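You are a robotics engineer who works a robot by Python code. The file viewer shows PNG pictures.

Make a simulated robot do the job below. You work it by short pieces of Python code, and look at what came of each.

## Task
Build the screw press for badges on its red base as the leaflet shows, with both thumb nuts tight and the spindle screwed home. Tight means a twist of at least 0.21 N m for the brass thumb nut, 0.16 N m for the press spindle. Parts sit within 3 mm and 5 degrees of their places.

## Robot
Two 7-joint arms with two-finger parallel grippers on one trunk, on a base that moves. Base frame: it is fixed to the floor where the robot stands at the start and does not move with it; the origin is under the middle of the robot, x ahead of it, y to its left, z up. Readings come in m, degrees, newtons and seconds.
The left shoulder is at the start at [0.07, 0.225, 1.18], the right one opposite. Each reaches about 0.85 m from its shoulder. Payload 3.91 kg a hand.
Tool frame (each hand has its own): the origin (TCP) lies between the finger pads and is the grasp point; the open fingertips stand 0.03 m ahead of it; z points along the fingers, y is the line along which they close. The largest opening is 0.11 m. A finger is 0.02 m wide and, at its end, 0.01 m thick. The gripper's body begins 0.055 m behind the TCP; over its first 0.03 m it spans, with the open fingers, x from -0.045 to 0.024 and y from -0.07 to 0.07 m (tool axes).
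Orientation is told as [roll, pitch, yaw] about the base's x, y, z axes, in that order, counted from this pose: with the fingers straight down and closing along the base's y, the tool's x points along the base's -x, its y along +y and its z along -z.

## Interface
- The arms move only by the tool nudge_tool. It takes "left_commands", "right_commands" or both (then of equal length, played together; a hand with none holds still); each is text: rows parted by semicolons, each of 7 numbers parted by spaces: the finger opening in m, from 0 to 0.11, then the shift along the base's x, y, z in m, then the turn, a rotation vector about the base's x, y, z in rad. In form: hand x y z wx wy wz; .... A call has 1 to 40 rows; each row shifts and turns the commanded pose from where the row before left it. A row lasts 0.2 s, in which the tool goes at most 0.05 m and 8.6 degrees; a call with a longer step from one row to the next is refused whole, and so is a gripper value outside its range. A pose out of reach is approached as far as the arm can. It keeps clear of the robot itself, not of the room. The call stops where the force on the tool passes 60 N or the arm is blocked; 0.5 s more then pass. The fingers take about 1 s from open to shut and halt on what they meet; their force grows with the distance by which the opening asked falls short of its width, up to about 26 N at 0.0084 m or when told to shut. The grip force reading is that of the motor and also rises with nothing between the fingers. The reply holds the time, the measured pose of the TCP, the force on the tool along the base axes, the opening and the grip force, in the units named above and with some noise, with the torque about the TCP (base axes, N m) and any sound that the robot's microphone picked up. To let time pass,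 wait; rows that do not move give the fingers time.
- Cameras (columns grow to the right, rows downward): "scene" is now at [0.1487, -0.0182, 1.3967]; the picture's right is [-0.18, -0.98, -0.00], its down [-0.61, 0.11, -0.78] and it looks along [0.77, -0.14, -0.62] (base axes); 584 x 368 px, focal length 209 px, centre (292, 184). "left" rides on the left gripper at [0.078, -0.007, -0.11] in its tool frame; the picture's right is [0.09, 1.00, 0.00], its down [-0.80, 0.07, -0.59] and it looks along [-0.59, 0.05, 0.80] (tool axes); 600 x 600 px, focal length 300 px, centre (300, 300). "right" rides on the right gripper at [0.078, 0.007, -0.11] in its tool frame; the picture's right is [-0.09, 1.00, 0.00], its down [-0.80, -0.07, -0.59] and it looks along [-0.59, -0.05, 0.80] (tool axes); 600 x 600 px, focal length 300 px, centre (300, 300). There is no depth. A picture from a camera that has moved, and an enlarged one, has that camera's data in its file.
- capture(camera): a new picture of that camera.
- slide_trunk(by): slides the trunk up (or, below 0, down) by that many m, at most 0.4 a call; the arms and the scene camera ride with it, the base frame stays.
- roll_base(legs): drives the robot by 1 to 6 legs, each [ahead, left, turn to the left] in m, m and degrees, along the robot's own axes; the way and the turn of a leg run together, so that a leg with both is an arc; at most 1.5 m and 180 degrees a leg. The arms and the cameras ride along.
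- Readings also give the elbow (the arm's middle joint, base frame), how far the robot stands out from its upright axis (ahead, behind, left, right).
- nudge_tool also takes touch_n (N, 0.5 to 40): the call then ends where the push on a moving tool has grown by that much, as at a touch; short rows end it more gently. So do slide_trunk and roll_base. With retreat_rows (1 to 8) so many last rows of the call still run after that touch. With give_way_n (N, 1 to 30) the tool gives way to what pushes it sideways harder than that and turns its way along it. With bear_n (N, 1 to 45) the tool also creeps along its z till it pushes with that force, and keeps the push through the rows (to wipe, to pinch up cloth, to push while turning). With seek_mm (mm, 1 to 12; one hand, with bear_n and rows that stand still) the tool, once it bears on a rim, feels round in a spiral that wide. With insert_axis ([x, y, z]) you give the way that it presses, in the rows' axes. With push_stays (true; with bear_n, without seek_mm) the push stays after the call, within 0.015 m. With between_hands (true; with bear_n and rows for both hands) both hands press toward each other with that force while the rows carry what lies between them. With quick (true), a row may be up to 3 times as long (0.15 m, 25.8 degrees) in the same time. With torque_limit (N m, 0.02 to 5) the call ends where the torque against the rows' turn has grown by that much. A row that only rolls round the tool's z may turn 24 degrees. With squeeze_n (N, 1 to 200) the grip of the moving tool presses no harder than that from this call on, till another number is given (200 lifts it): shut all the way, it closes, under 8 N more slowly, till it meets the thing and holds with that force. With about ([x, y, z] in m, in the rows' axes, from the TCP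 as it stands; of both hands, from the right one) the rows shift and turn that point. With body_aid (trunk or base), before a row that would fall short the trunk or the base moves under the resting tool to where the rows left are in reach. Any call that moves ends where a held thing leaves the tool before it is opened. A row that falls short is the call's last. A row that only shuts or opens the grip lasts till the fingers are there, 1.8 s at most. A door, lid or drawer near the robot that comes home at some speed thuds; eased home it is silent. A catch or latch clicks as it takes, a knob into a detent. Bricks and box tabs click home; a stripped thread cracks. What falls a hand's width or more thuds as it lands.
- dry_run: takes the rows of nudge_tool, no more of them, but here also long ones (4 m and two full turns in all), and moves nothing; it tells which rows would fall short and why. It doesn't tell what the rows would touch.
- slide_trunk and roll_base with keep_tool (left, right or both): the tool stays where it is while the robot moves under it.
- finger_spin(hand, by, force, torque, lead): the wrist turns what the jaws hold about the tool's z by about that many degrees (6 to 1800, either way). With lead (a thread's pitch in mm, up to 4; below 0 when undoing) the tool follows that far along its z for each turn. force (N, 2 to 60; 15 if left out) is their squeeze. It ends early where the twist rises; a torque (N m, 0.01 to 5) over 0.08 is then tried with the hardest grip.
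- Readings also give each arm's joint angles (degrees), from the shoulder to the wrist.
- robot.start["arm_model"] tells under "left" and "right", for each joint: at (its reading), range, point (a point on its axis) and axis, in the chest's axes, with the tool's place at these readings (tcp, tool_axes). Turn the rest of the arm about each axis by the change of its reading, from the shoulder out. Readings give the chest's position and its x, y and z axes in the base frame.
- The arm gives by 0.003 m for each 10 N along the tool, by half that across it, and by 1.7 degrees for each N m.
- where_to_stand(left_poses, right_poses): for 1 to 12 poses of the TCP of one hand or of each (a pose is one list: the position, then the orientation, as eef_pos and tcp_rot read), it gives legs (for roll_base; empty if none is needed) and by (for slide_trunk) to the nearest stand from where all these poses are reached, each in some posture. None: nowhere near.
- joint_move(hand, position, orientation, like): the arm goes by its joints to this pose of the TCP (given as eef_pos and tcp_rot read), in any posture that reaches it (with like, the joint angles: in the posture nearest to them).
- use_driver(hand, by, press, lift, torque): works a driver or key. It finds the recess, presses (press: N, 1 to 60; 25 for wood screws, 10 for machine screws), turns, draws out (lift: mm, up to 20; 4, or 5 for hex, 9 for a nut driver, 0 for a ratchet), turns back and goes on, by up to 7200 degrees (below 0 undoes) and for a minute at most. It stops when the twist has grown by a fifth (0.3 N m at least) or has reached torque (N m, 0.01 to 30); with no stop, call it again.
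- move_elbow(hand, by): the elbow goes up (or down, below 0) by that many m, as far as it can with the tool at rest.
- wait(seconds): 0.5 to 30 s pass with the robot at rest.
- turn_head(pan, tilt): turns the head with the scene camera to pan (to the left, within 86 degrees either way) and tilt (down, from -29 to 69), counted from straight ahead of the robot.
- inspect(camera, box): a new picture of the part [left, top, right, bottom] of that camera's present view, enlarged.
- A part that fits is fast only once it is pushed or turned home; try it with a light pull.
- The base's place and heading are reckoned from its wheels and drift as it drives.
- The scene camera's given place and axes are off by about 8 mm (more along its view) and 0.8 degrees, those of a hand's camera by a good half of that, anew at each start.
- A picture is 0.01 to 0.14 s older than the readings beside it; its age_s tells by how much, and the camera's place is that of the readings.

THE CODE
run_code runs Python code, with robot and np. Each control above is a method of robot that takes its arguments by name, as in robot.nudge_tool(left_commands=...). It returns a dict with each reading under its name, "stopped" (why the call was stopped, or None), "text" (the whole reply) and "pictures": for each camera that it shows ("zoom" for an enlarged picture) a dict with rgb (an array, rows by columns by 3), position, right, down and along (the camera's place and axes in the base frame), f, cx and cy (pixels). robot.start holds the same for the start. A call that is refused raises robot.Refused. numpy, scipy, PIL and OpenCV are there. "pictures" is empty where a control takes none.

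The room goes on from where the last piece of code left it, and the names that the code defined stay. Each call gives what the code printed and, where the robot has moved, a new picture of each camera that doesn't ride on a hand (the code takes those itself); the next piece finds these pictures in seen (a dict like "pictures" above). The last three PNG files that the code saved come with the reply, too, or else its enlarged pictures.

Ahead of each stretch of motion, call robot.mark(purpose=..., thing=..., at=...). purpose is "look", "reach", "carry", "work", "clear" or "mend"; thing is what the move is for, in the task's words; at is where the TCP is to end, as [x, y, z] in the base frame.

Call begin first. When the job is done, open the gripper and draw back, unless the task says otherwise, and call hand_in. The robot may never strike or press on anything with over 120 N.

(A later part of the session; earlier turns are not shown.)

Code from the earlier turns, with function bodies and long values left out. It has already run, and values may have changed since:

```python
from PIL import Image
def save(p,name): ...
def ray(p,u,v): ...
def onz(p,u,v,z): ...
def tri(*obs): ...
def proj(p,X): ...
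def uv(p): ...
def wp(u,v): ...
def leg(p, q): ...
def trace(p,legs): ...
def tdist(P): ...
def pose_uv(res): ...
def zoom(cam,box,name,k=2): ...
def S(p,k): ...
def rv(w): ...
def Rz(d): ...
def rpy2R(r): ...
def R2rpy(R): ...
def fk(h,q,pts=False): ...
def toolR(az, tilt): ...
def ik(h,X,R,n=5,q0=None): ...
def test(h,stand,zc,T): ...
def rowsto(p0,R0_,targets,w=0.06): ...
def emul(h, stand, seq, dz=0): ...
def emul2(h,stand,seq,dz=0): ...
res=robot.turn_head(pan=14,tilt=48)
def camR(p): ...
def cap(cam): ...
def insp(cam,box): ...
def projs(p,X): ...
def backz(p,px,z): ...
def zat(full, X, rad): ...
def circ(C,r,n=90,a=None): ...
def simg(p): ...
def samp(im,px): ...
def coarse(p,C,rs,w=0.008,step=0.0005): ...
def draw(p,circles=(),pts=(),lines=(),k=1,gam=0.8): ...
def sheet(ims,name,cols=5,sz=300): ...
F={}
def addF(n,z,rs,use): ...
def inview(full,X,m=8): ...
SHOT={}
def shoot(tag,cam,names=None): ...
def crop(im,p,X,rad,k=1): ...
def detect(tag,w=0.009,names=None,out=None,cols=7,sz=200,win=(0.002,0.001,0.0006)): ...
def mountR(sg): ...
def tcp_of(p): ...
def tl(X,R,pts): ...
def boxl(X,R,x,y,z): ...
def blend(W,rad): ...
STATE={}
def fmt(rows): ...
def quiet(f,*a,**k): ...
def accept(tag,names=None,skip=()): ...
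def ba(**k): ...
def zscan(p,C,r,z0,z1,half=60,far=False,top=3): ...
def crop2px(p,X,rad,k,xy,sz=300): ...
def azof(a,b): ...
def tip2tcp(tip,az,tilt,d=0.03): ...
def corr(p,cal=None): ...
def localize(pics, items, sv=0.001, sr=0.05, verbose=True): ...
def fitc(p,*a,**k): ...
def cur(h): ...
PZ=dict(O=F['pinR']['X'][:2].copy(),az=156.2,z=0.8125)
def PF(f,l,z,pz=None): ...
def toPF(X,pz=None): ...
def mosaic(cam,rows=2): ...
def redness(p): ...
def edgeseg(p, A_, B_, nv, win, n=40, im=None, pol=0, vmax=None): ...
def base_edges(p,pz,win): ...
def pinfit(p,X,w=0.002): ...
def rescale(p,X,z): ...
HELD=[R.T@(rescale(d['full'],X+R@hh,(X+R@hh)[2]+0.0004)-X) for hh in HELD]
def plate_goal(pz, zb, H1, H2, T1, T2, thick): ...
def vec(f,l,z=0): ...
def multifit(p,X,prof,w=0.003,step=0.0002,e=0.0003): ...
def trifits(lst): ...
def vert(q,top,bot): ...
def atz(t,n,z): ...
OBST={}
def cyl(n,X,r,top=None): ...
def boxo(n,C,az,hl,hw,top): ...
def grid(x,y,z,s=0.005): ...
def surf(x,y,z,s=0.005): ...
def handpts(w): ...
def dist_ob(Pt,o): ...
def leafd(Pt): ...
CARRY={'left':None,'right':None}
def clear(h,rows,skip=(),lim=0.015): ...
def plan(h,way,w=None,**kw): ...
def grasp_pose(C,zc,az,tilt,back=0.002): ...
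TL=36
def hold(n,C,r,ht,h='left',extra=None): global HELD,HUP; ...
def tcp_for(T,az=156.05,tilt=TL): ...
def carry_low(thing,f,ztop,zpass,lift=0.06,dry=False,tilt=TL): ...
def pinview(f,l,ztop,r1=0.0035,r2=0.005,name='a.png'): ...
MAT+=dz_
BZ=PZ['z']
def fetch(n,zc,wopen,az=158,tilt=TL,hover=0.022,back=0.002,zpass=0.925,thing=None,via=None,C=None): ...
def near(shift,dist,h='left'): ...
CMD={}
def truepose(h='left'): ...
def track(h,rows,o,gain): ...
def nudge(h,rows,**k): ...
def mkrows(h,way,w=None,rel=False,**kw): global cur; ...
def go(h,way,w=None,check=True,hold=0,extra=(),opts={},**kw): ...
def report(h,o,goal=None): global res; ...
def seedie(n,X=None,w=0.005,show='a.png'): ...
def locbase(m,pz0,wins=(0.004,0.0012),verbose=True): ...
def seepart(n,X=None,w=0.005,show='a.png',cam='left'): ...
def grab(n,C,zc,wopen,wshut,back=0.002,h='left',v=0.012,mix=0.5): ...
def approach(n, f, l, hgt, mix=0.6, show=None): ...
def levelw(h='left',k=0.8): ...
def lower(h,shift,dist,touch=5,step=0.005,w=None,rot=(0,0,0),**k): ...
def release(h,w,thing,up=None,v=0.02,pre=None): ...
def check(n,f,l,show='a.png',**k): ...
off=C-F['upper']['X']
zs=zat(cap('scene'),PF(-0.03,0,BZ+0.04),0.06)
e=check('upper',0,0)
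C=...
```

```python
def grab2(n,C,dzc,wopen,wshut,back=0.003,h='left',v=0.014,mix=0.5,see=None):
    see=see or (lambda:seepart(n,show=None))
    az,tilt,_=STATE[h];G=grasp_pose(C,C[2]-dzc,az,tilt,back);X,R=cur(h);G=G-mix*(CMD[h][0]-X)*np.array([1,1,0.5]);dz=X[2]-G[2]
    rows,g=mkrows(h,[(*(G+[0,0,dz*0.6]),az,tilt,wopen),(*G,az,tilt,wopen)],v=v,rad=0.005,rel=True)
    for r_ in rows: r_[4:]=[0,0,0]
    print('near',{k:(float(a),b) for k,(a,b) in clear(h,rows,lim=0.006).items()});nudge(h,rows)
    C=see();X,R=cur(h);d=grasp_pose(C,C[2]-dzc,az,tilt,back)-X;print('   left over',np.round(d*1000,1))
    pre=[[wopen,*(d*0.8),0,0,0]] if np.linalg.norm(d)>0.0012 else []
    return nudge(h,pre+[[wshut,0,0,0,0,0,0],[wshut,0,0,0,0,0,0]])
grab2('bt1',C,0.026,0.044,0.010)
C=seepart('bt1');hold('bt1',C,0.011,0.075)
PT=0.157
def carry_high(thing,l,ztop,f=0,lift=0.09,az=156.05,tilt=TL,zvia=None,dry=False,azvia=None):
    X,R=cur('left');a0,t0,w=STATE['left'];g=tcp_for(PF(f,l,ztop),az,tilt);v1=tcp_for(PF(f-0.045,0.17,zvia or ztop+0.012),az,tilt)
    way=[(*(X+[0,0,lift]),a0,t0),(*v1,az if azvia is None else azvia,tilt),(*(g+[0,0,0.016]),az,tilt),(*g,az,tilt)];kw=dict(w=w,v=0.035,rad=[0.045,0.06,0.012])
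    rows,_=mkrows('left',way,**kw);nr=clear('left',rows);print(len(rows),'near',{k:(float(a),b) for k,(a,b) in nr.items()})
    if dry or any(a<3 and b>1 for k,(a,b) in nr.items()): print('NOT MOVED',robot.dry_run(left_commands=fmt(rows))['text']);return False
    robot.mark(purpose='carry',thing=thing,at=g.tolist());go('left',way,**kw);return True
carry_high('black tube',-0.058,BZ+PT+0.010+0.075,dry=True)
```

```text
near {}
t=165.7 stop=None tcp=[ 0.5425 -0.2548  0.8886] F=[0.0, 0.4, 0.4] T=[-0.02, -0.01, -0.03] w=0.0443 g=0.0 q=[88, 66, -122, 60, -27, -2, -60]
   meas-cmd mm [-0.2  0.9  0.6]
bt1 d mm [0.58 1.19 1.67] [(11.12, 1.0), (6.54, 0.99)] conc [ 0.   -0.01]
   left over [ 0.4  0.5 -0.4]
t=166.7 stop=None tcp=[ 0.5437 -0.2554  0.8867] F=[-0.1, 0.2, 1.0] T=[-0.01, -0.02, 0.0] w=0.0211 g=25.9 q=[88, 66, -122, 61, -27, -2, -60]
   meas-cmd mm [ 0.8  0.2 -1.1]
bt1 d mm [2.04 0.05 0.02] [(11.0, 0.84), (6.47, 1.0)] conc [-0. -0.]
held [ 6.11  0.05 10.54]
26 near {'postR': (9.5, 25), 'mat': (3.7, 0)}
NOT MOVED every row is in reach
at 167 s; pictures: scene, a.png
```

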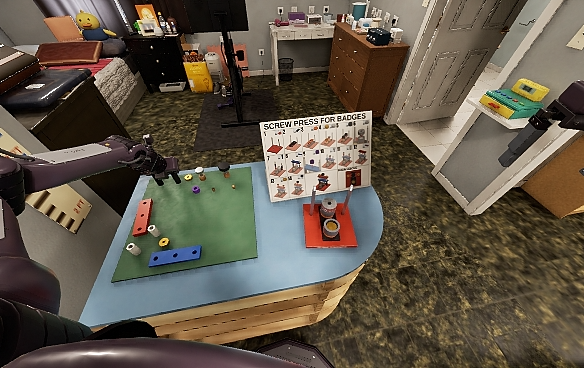

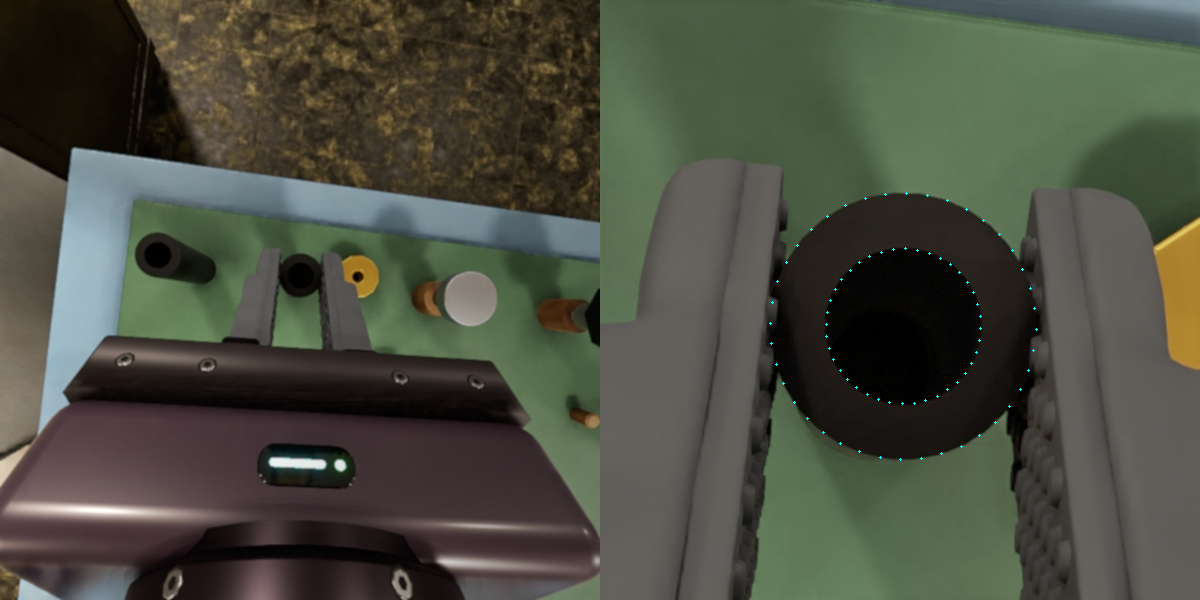

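```python
carry_high('black tube',-0.058,BZ+PT+0.011+0.075)
def posttip(l,pz,full=None,w=0.003):
    T_=PF(0,l,pz['z']+PT,pz);full=full or cap('left');p=zat(full,T_,0.012)
    C=multifit(p,T_,[(0.0029,0),(0.004,-0.0011)],w,0.0002,0.0002);o=fitc(p,C,0.0029,(0.0005,0.0003));return o,p
m=mosaic('left');pz=locbase(m,PZ);X,R=cur('left');C=seepart('bt1',X+R@HELD,w=0.002,show='a.png')
o,p=posttip(0.058,pz);print('other post',toPF(o['C'],pz)*1000,o['r'],o['fr'])
B_=C-R@HUP*0.075;p2=zat(cap('left'),C,0.01);T_=PF(0,-0.058,pz['z']+PT,pz)
Image.fromarray(np.hstack([draw(p,[(o['C'],o['r'])]),draw(p2,[(C,0.0064),(B_,0.0064,(255,0,255)),(T_,0.004,(255,255,0))],gam=0.45)])).save('b.png')
print('top',toPF(C,pz)*1000,'bottom',toPF(B_,pz)*1000,pz['z'])
```

```text
26 near {'postR': (10.4, 25), 'mat': (3.7, 0)}
t=173.0 stop=None tcp=[0.9743 0.274  1.0639] rot_err=[-0.21  0.23  0.06] F=[1.0, -0.1, -0.1] T=[0.02, 0.03, 0.0] w=0.0211 g=26.1 q=[115, -11, -118, 73, -71, -2, 9]
   meas-cmd mm [-0.6  0.6 -0.8]
base [ 1.52 -0.34 -1.21] az 156.1
bt1 d mm [-0.    0.03 -0.45] [(10.97, 0.81), (6.51, 1.0)] conc [-0.03  0.06]
other post [ -1.2149  58.5865 972.5867] 0.003056377178438222 0.9
top [  -0.6798  -57.9719 1058.5715] bottom [ -0.6756 -57.3942 983.5738] 0.8155867285346814
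at 173 s; pictures: scene, a.png, b.png
```

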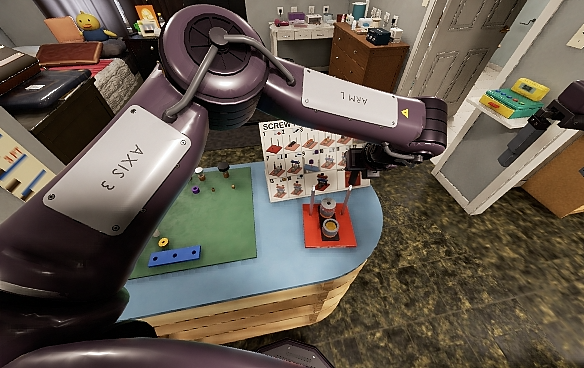

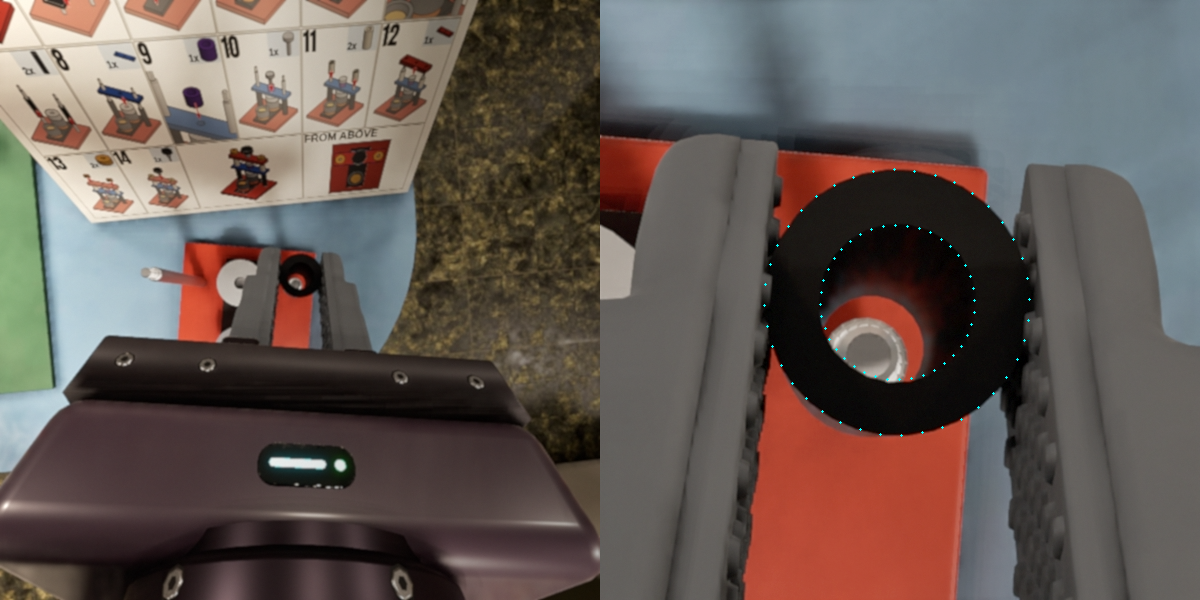

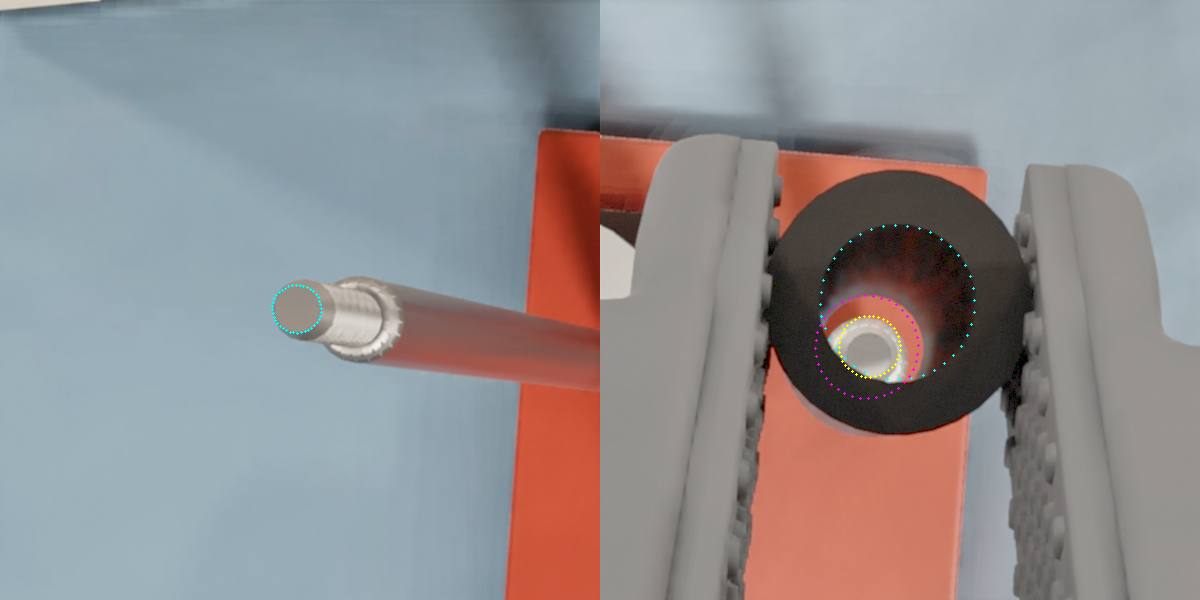

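```python
lower('left',vec(0.0002,0.0001),C[2]-pz['z']-0.075+0.002,touch=8,step=0.0065)
m=mosaic('left');pz=locbase(m,PZ);X,R=cur('left');C=X+R@HELD;print(toPF(C,pz)*1000,(C[2]-pz['z'])*1000)
Image.fromarray(draw(m,[(C,0.011)])[350:1150,400:1400]).save('a.png')
```

```text
t=180.4 stop=None tcp=[0.9741 0.2735 0.8965] F=[4.1, -2.1, 0.5] T=[-0.02, -0.02, 0.01] w=0.0211 g=26.1 q=[88, -12, -118, 60, -65, -24, 0]
   meas-cmd mm [-0.6  0.1  1.8]
   moved mm [  -0.2   -0.5 -167.4]
base [ 0.49  0.2  -0.5 ] az 156.09
[  0.3386 -57.9501 891.613 ] 75.30891362689296
at 180 s; pictures: scene, a.png
```

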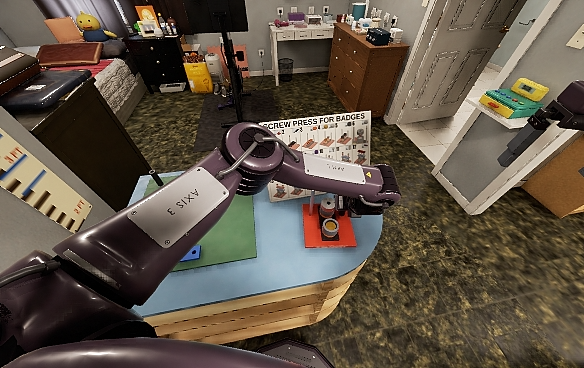

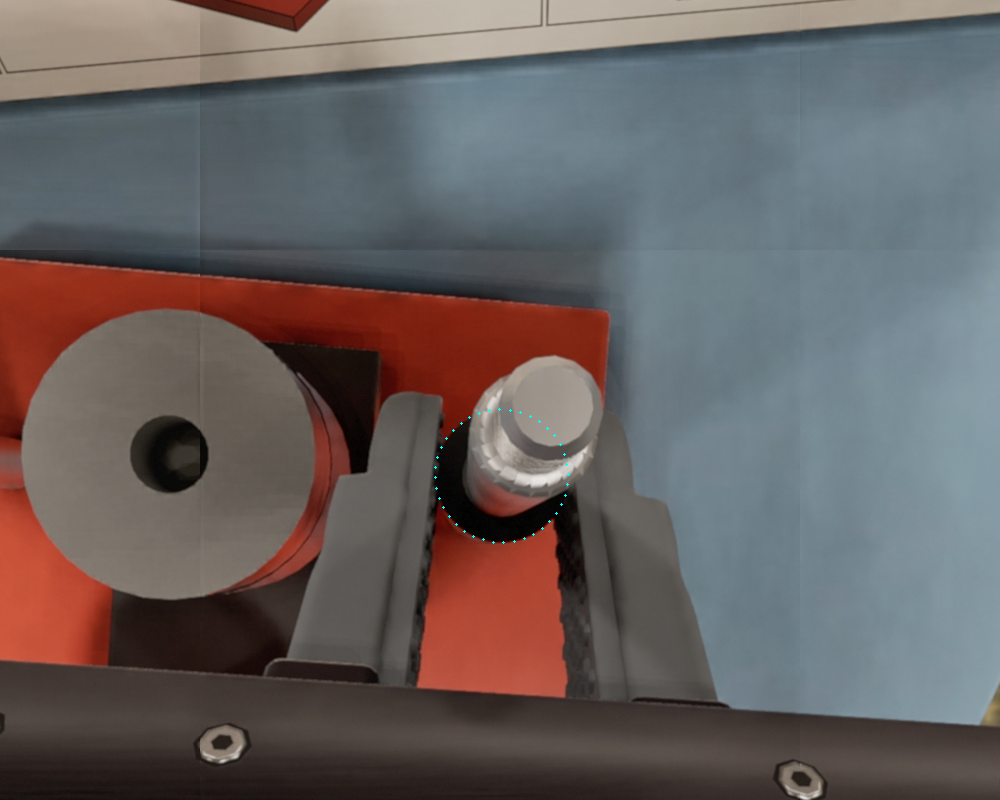

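```python
cyl('tubeR',PF(0,-0.058,BZ+0.075),0.011)
release('left',0.030,'black tube',vec(-0.030,0,0.038))
if fetch('bt2',0.8817-0.026,0.044,az=175,thing='black tube',hover=0.036,back=0.003,via=[(*PF(-0.085,-0.02,0.955),156.05,TL,0.03),(*PF(-0.09,0.17,0.96),156.05,TL,0.04)]):
    C=seepart('bt2',show='b.png')
    grab2('bt2',C,0.026,0.044,0.010)
    C=seepart('bt2');hold('bt2',C,0.011,0.075)
```

```text
t=183.0 stop=None tcp=[1.0009 0.261  0.9328] F=[-0.2, 0.1, 1.1] T=[-0.01, 0.0, -0.02] w=0.03 g=0.0 q=[93, -11, -114, 69, -73, -25, 7]
   meas-cmd mm [-1.  -0.1  0.1]
near {'bt2': (14.8, 22), 'postR': (14.6, 0)}
t=189.0 stop=None tcp=[ 0.5238 -0.3217  0.9218] rot_err=[-0.04 -0.09  0.01] F=[0.6, -0.9, 0.6] T=[0.0, 0.04, -0.02] w=0.0444 g=0.0 q=[91, 70, -120, 56, -32, -1, -61]
   meas-cmd mm [-0.6  0.2 -0.7]
bt2 d mm [0.5  0.73 0.27] [(11.02, 1.0), (6.44, 1.0)] conc [ 0.03 -0.01]
near {}
t=190.4 stop=None tcp=[ 0.5247 -0.3222  0.8884] F=[-0.1, -1.3, 0.4] T=[-0.03, 0.0, 0.01] w=0.0444 g=0.0 q=[84, 67, -120, 53, -27, 0, -59]
   meas-cmd mm [-0.4 -0.7  0.9]
bt2 d mm [-0.37  0.5   0.98] [(11.07, 1.0), (6.51, 1.0)] conc [ 0.01 -0.02]
   left over [-0.7  0.8 -1. ]
t=191.5 stop=None tcp=[ 0.5259 -0.3209  0.8876] F=[-0.2, 0.1, 1.2] T=[-0.01, -0.04, 0.0] w=0.021 g=26.3 q=[84, 67, -120, 53, -27, 0, -59]
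   meas-cmd mm [ 1.1 -0.   0.7]
bt2 d mm [0.74 1.2  1.66] [(11.12, 0.78), (6.53, 1.0)] conc [ 0.   -0.01]
held [ 7.62  0.12 10.88]
at 192 s; pictures: scene, b.png, a.png
```

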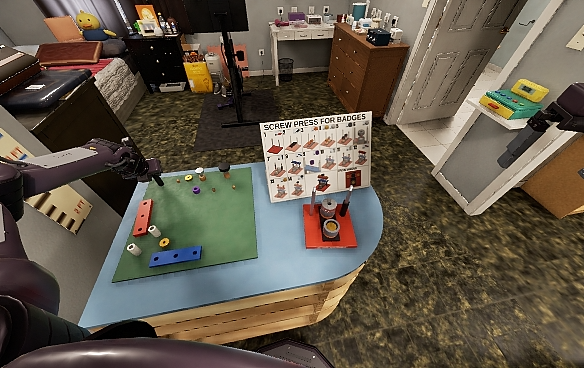

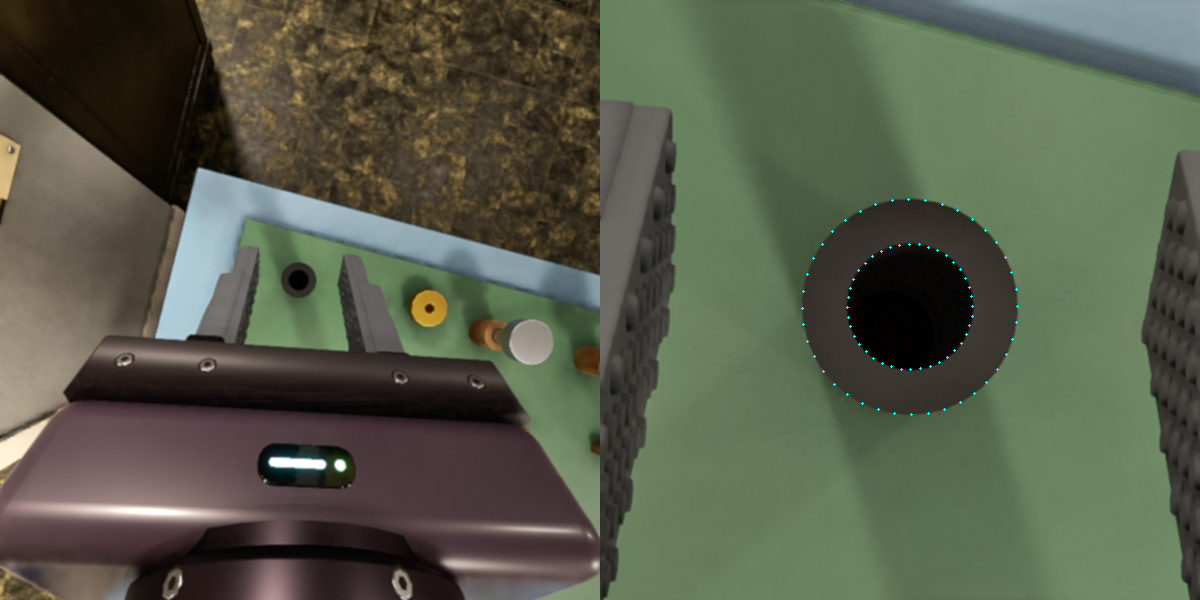

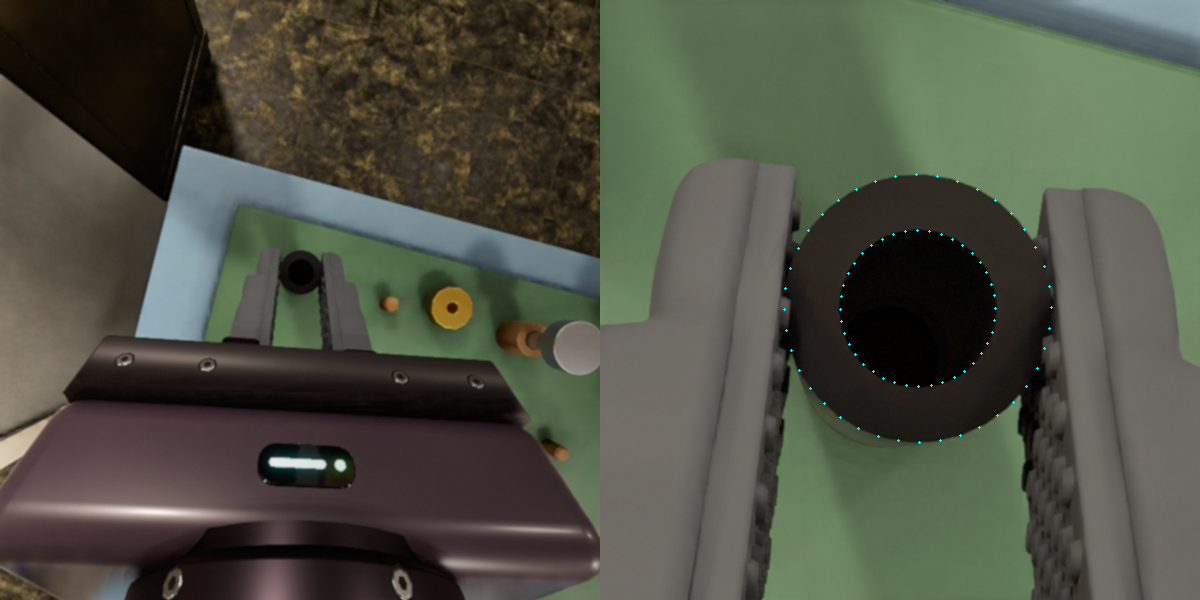

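```python
cyl('peg3',F['bt1']['X'],0.005,MAT+0.015)
carry_high('black tube',0.058,BZ+PT+0.011+0.075)
def borecheck(n,l,ht,name='a.png'):
    global pz
    m=mosaic('left');pz=locbase(m,PZ);X,R=cur('left');C=seepart(n,X+R@HELD,w=0.002,show=None)
    full=cap('left');p2=zat(full,C,0.01);B_=C-R@HUP*ht
    ob=fitc(p2,B_,0.00645,(0.0012,0.0007,0.0004),arc=[(PZ['az']-130,PZ['az']+55)],fixr=True)
    T_=PF(0,l,pz['z']+PT,pz);T2=multifit(p2,T_,[(0.0029,0),(0.004,-0.0011)],0.002,0.0001,0.0002)
    Image.fromarray(np.hstack([full['rgb'],draw(p2,[(C,0.0064),(ob['C'],0.00645,(255,0,255)),(T2,0.0029,(255,255,0))],gam=0.45,k=2)[300:900,300:900]])).save(name)
    print('top',toPF(C,pz)*1000,'bottom pred',toPF(B_,pz)*1000,'seen',toPF(ob['C'],pz)*1000,round(ob['fr'],2),'post seen',toPF(T2,pz)*1000)
    return C,ob['C'],T2
C,B_,T2=borecheck('bt2',0.058,0.075)
```

```text
24 near {'postL': (11.8, 23), 'mat': (5.3, 0)}
t=197.4 stop=None tcp=[0.9264 0.1665 1.0653] rot_err=[ 0.34  0.03 -0.13] F=[-1.0, -0.6, -0.1] T=[-0.03, 0.06, -0.02] w=0.021 g=26.4 q=[118, 11, -117, 99, -71, -12, 11]
   meas-cmd mm [-2.6 -0.2  1.1]
base [1.34 0.83 0.36] az 156.2
bt2 d mm [ 0.    0.04 -0.23] [(10.98, 0.83), (6.52, 0.97)] conc [-0.04  0.06]
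top [   1.2659   58.3968 1060.7908] bottom pred [  1.3906  58.0827 985.7915] seen [  1.4737  58.0455 985.7915] 0.96 post seen [  1.3776  56.8589 974.1557]
at 197 s; pictures: scene, a.png
```

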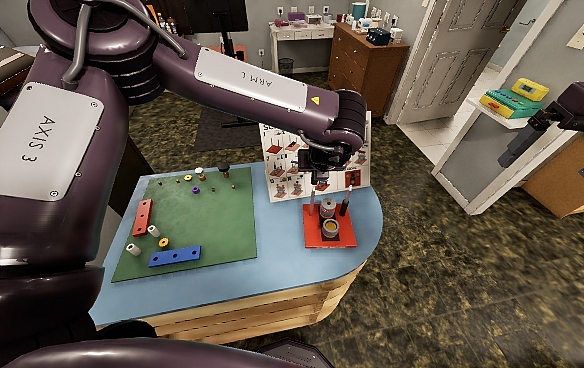

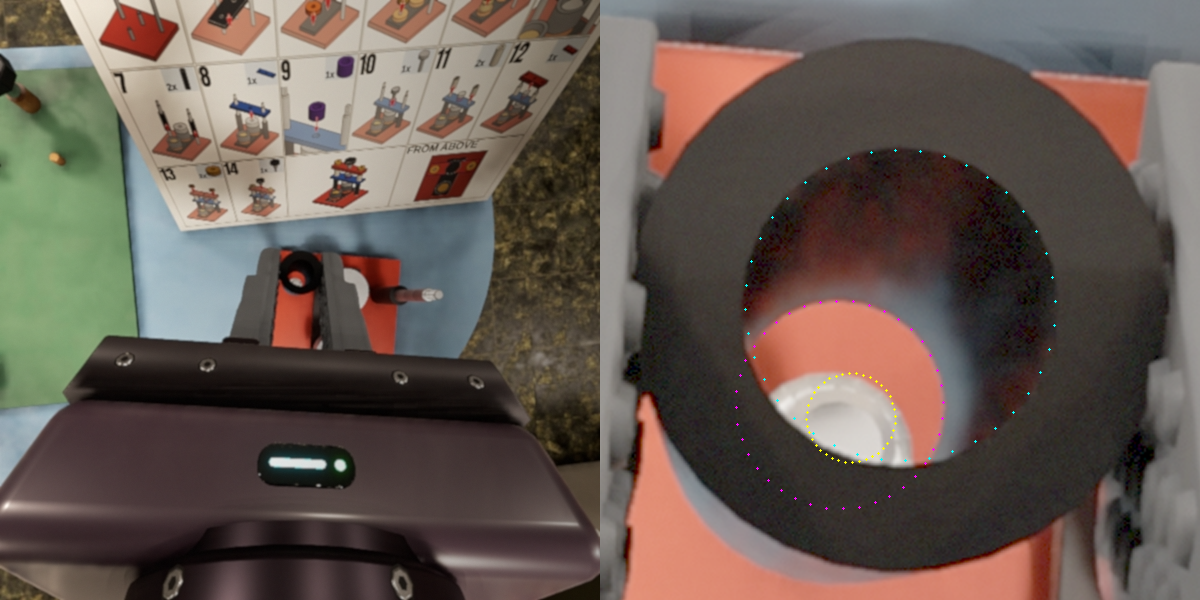

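```python
lower('left',vec(-0.0015,-0.0001),C[2]-pz['z']-0.075+0.002,touch=8,step=0.0065)
m=mosaic('left');pz=locbase(m,PZ);X,R=cur('left');C=X+R@HELD;print(toPF(C,pz)*1000,(C[2]-pz['z'])*1000)
Image.fromarray(draw(m,[(C,0.011)])[350:1150,400:1400]).save('a.png')
```

```text
t=204.8 stop=None tcp=[0.9288 0.1678 0.8948] F=[-0.1, -0.9, 1.4] T=[-0.08, 0.0, 0.01] w=0.021 g=25.4 q=[98, 6, -126, 89, -60, -28, 9]
   meas-cmd mm [-1.3  1.3  1. ]
   moved mm [   2.4    1.3 -170.5]
base [ 0.19 -0.62  0.34] az 155.98
[  0.4988  57.6654 890.5161] 73.37503517957377
at 205 s; pictures: scene, a.png
```

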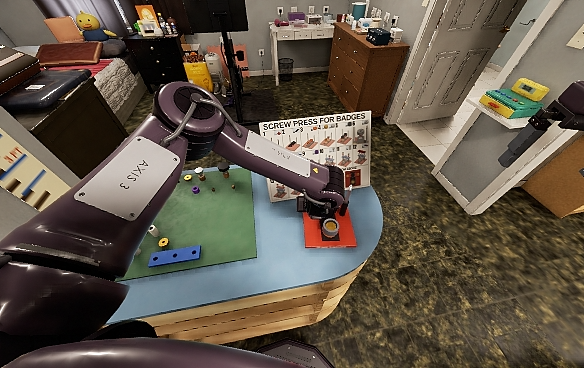

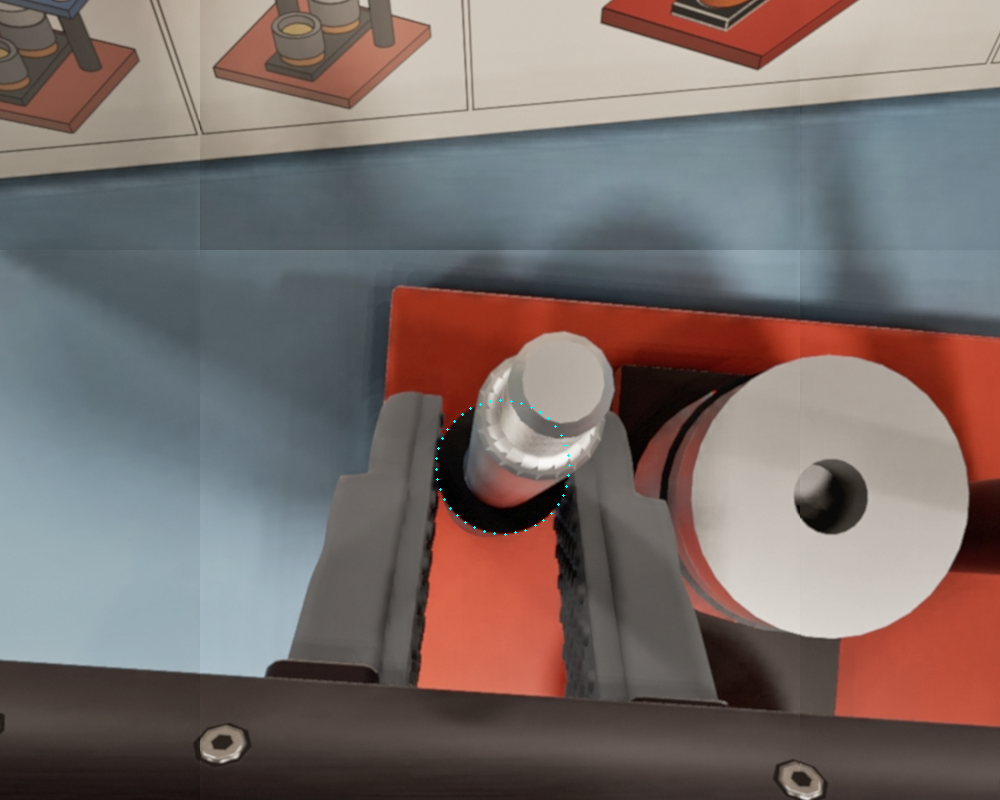

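```python
cyl('tubeL',PF(0,0.058,BZ+0.074),0.011);cyl('peg4',F['bt2']['X'],0.005,MAT+0.015)
release('left',0.030,'black tube',vec(-0.030,0,0.038))
azb=azof(F['blue3']['X'],F['blue1']['X']);TIP=0.0301
G=np.r_[F['blue2']['X'][:2],MAT+0.0015+TIP]
way=[(*PF(-0.075,0.13,0.955),150,30,0.045),(*(G+[0.005,0.03,0.10]),85,5,0.064),(*(G+[0,0,0.05]),azb,0,0.064),(*(G+[0,0,0.024]),azb,0,0.064)]
plan('left',way,rad=0.04)
robot.mark(purpose='reach',thing='blue plate',at=G.tolist());go('left',way,rad=0.04)
def seeholes(names,r,Xs=None,w=0.004,show='a.png',spacing=0.058):
    full=cap('left');fs=[];ims=[]
    for i,n in enumerate(names):
        X=F[n]['X'] if Xs is None else Xs[i];p=zat(full,X,0.014);o=fitc(p,coarse(p,X,[r[i]],w) if w else X,r[i],(0.001,0.0006,0.0004));fs.append(o);ims.append(draw(p,[(o['C'],o['r'])]))
    q=corr(full);d=np.linalg.norm((fs[0]['C']-fs[-1]['C'])[:2]);z0=(fs[0]['C'][2]+fs[-1]['C'][2])/2;dz=(q['position'][2]-z0)*(1-spacing/d)
    Cs=[rescale(full,o['C'],o['C'][2]+dz) for o in fs];print('holes dz',round(dz*1000,2),[(round(float(o['r'])*1000,2),round(float(o['fr']),2)) for o in fs],'az',round(azof(Cs[0],Cs[-1]),2))
    if show: sheet([full['rgb']]+ims,show,3,450)
    return Cs
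Hs=seeholes(['blue2','blue1'],[0.0066,0.0066]);print([(h_-F[n]['X'])*1000 for h_,n in zip(Hs,['blue2','blue1'])])
```

```text
t=206.8 stop=None tcp=[0.9564 0.1536 0.9328] F=[-0.3, 1.1, -0.4] T=[0.03, -0.01, -0.02] w=0.0298 g=0.1 q=[102, 7, -122, 97, -67, -27, 16]
   meas-cmd mm [-0.9 -0.6  0.8]
16 rows; near: {} every row is in reach
t=211.4 stop=None tcp=[ 0.8705 -0.2905  0.8625] rot_err=[ 0.28 -0.25  0.02] F=[0.1, -0.3, -0.9] T=[0.0, 0.03, 0.01] w=0.0639 g=0.1 q=[100, 94, -125, 112, -66, -10, -140]
   meas-cmd mm [-1.5 -0.2 -0.2]
holes dz 0.73 [(6.64, 1.0), (6.64, 0.99)] az 75.01
[array([0.2589, 1.1349, 0.729 ]), array([0.2732, 1.0173, 0.729 ])]
at 211 s; pictures: scene, a.png
```

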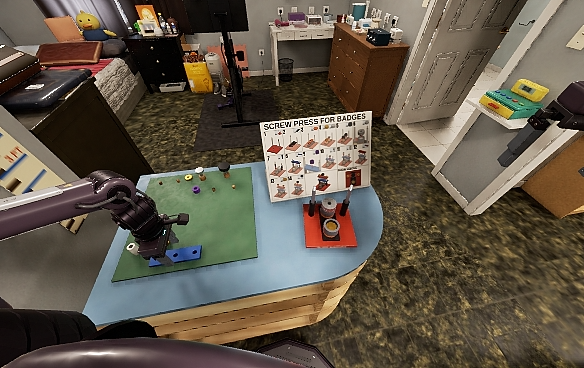

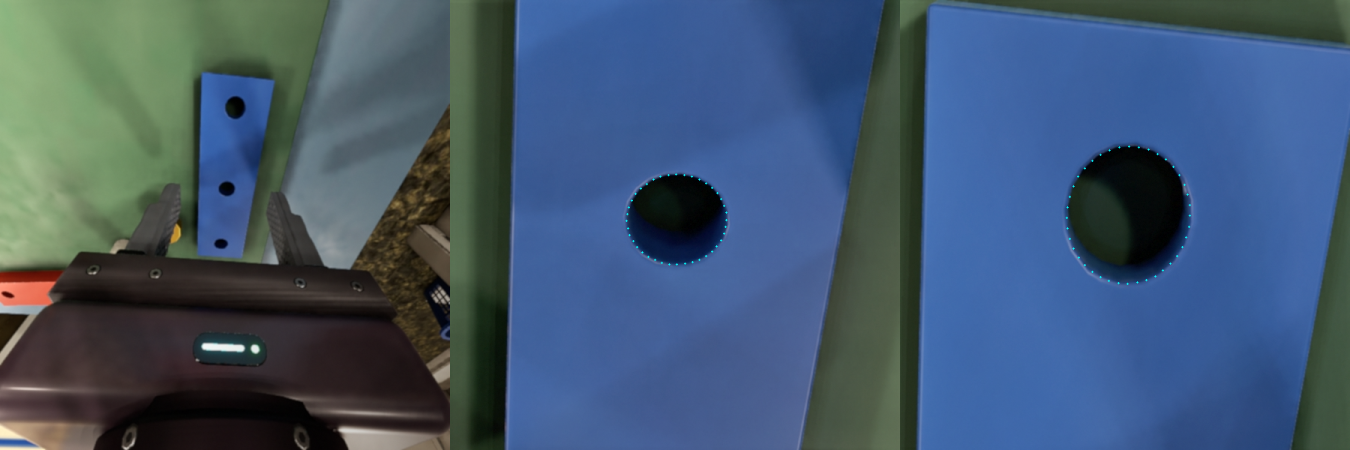

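```python
def grabv(G,wopen,wshut,daz=0,h='left',mix=0.5,v=0.012,level=True):
    X,R=cur(h);G=G-mix*(CMD[h][0]-X)*np.array([1,1,0.5]);d=G-X;n=max(3,int(np.ceil(-d[2]/v))+1);pr=np.ones(n);pr[0]=0.6;pr[-1]=0.45;pr/=pr.sum()
    rot=np.array([0,0,np.radians(daz)])+(np.cross(R[:,2],[0,0,-1.])*0.7 if level else 0)
    rows=[[wopen,*(d*[1,1,0]*(0.6 if i==0 else 0.4 if i==1 else 0)+[0,0,d[2]*k]),*(rot*(i==0))] for i,k in enumerate(pr)]
    print('near',{k:(float(a),b) for k,(a,b) in clear(h,rows,lim=0.006).items()})
    return nudge(h,rows+([] if wshut is None else [[wshut,0,0,0,0,0,0]]*2))
grabv(np.r_[Hs[0][:2],Hs[0][2]-0.010+0.0018+TIP],0.060,0.030)
Hs=seeholes(['blue2','blue1'],[0.0066,0.0066]);X,R=cur('left');HP=[R.T@(h_-X) for h_ in Hs];print(np.array(HP)*1000)
def holdplate(n,Hs,hl,hw,th):
    global HELD,HUP
    X,R=cur('left');a=azof(Hs[0],Hs[1]);pts=surf((-hl,hl),(-hw,hw),(-th,0),0.008)@Rz(a).T+Hs[0];CARRY['left']=((pts-X)@R,res['left_width']);OBST.pop(n,None);HELD=R.T@(Hs[0]-X);HUP=R.T@np.array([0,0,1.])
holdplate('blue',Hs,0.074,0.021,0.010)
carry_high('blue plate',0,BZ+PT+0.011+0.010,az=66.05,tilt=0,lift=0.10,dry=True)
```

```text
near {'mat': (2.4, 2)}
t=213.2 stop=None tcp=[ 0.8715 -0.2896  0.8411] F=[1.0, 0.7, -0.1] T=[0.08, -0.05, 0.0] w=0.0435 g=26.2 q=[97, 91, -127, 110, -61, -10, -140]
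   meas-cmd mm [-1.3 -0.4  1. ]
holes dz 0.89 [(6.65, 1.0), (6.66, 1.0)] az 74.96
[[-0.8465  0.0234 23.1585]
 [57.1534  0.096  23.0323]]
20 near {'postL': (11.1, 19), 'postR': (11.3, 19), 'mat': (5.0, 0)}
NOT MOVED every row is in reach
at 213 s; pictures: scene, a.png
```

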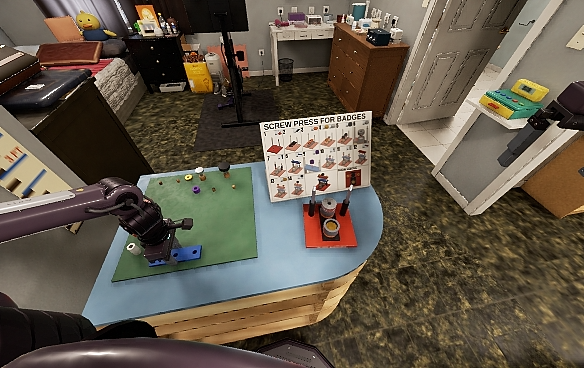

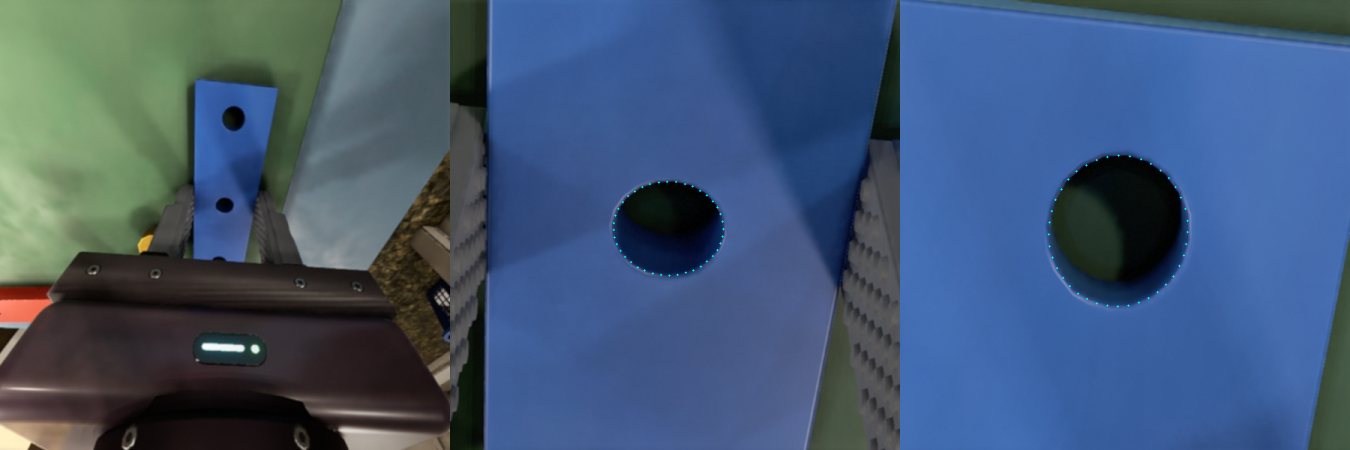

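```python
carry_high('blue plate',0,BZ+PT+0.011+0.010,az=66.05,tilt=0,lift=0.10)
def platecheck(names,rs,th,name='a.png'):
    global pz
    m=mosaic('left');pz=locbase(m,PZ);X,R=cur('left');Hs=seeholes(names,rs,[X+R@h_ for h_ in HP],w=0,show=None)
    print('slip',[np.round((a_-(X+R@h_))*1000,2) for a_,h_ in zip(Hs,HP)]);Hs=[X+R@h_ for h_ in HP]
    print('holes f,l,h',[np.round((toPF(h_,pz)-[0,0,pz['z']])*1000,2) for h_ in Hs],'yaw err',round(azof(Hs[0],Hs[1])-(pz['az']-90),2))
    full=cap('left');T_=PF(0,-0.058,pz['z']+PT,pz);p2=zat(full,Hs[1],0.01)
    Image.fromarray(np.hstack([draw(m)[::2,::2][:600,150:750],draw(p2,[(Hs[1],rs[1]),(T_,0.0029,(255,255,0)),(T_-[0,0,0.0011],0.004,(255,255,0))],gam=0.6,k=2)[300:900,300:900]])).save(name)
    return Hs
Hs=platecheck(['blue2','blue1'],[0.0066,0.0066],0.01)
```

```text
20 near {'postL': (11.1, 19), 'postR': (11.3, 19), 'mat': (5.0, 0)}
t=218.4 stop=None tcp=[0.9422 0.2267 1.0166] rot_err=[ 0.22  0.11 -0.06] F=[-0.3, 0.2, -1.7] T=[0.01, -0.02, 0.02] w=0.0435 g=26.0 q=[108, -5, -124, 56, -70, 34, -103]
   meas-cmd mm [ 0.6  1.  -1.3]
base [ 0.03 -1.69 -1.22] az 155.91
holes dz -0.05 [(6.65, 0.99), (6.65, 0.98)] az 65.9
slip [array([-0.02,  0.07, -0.05]), array([-0.01,  0.07, -0.05])]
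holes f,l,h [array([ -0.06,   0.43, 177.83]), array([ -0.06, -57.56, 178.11])] yaw err 0.01
at 218 s; pictures: scene, a.png
```

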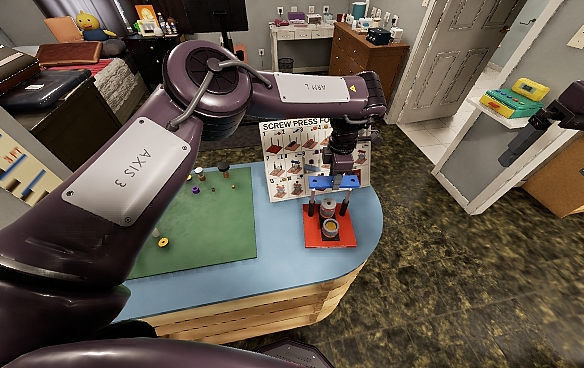

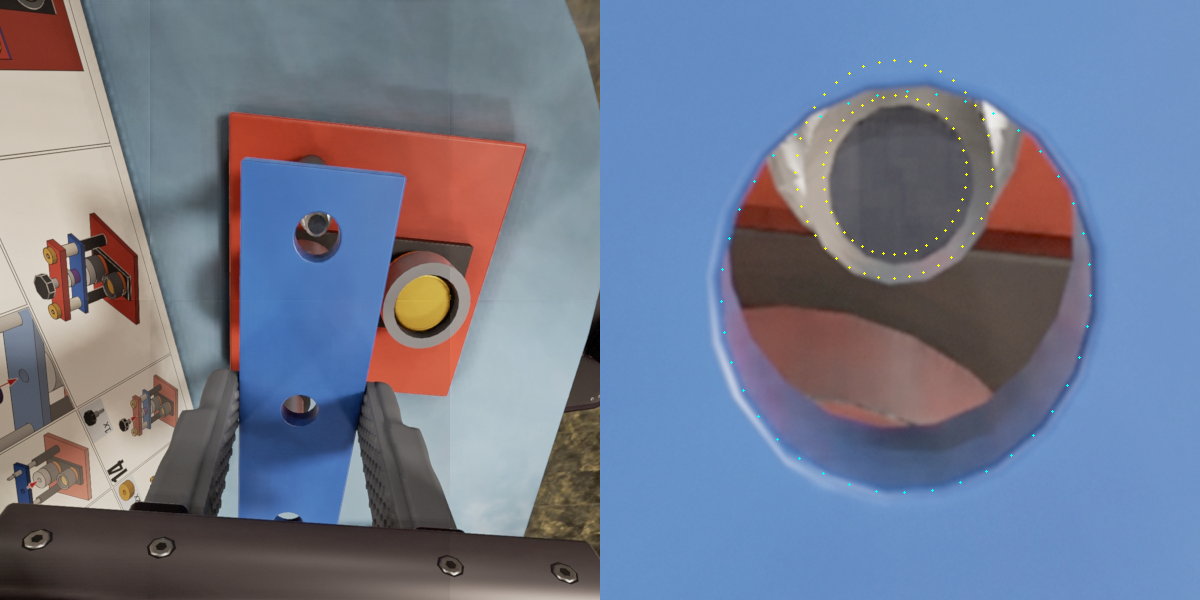

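```python
lower('left',vec(0,0),Hs[0][2]-pz['z']-0.0845+0.002,touch=8,step=0.006)
m=mosaic('left');pz=locbase(m,PZ);X,R=cur('left');Hs=[X+R@h_ for h_ in HP];print([np.round((toPF(h_,pz)-[0,0,pz['z']])*1000,2) for h_ in Hs])
Image.fromarray(draw(m,[(h_,0.0066) for h_ in Hs])[100:1100,400:1400]).save('a.png')
```

```text
t=222.6 stop=None tcp=[0.9415 0.2266 0.9258] F=[0.2, 0.3, -0.2] T=[-0.1, -0.01, 0.0] w=0.0435 g=25.6 q=[98, -7, -127, 52, -63, 29, -102]
   meas-cmd mm [-0.1  0.7  2.6]
   moved mm [ -0.7  -0.2 -90.8]
base [ 0.43 -1.26  1.84] az 156.07
[array([ 0.05,  0.46, 84.01]), array([ -0.09, -57.54,  84.2 ])]
at 223 s; pictures: scene, a.png
```

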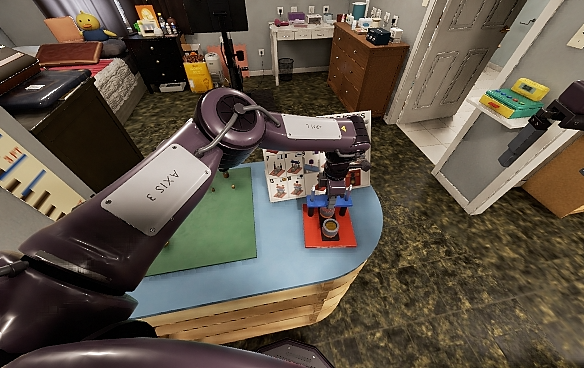

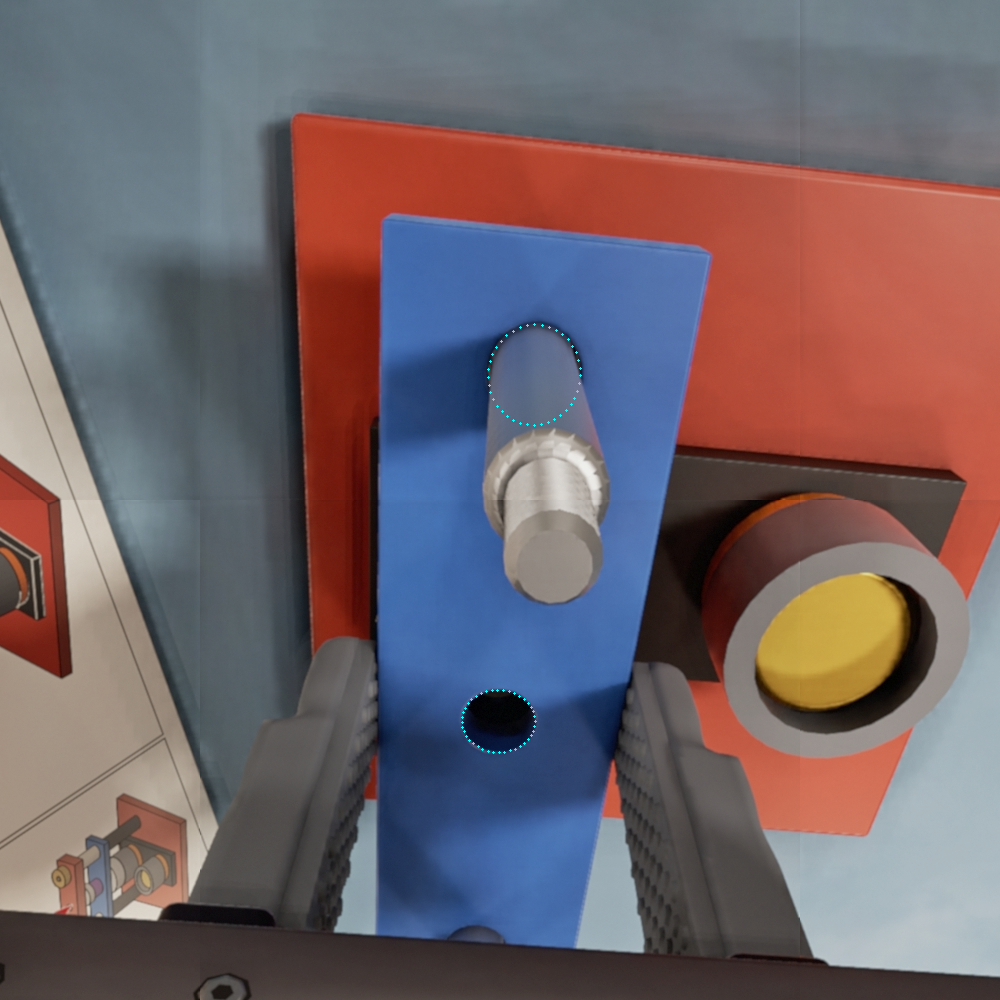

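```python
boxo('blueP',PF(0,0,0),66.05,0.074,0.021,BZ+0.084)
release('left',0.058,'blue plate',[0,0,0.05],v=0.025)
F['purple']['rs']=[0.01305,0.0066]
if fetch('purple',MAT+0.002,0.046,az=160,thing='purple ring',hover=0.026,back=0.002,via=[(*PF(0,0.01,1.035),66.05,0,0.058),(*PF(-0.02,0.18,1.02),95,12,0.052)]):
    C=seepart('purple')
```

```text
t=224.7 stop=None tcp=[0.9433 0.2271 0.9726] F=[-0.2, 0.7, -0.9] T=[0.01, -0.01, 0.02] w=0.0577 g=0.0 q=[103, -6, -125, 55, -66, 31, -102]
   meas-cmd mm [ 1.4  1.  -0.5]
near {'purple': (13.3, 17)}
t=229.4 stop=None tcp=[ 0.6255 -0.1949  0.8657] rot_err=[ 0.04 -0.13  0.21] F=[-0.2, 0.2, 0.1] T=[-0.02, 0.01, 0.0] w=0.0469 g=0.1 q=[88, 71, -122, 81, -24, -14, -62]
   meas-cmd mm [-1.1 -0.1 -0.2]
purple d mm [0.27 0.41 1.21] [(13.14, 1.0), (6.73, 1.0)] conc [ 0.03 -0.04]
at 229 s; pictures: scene, a.png
```

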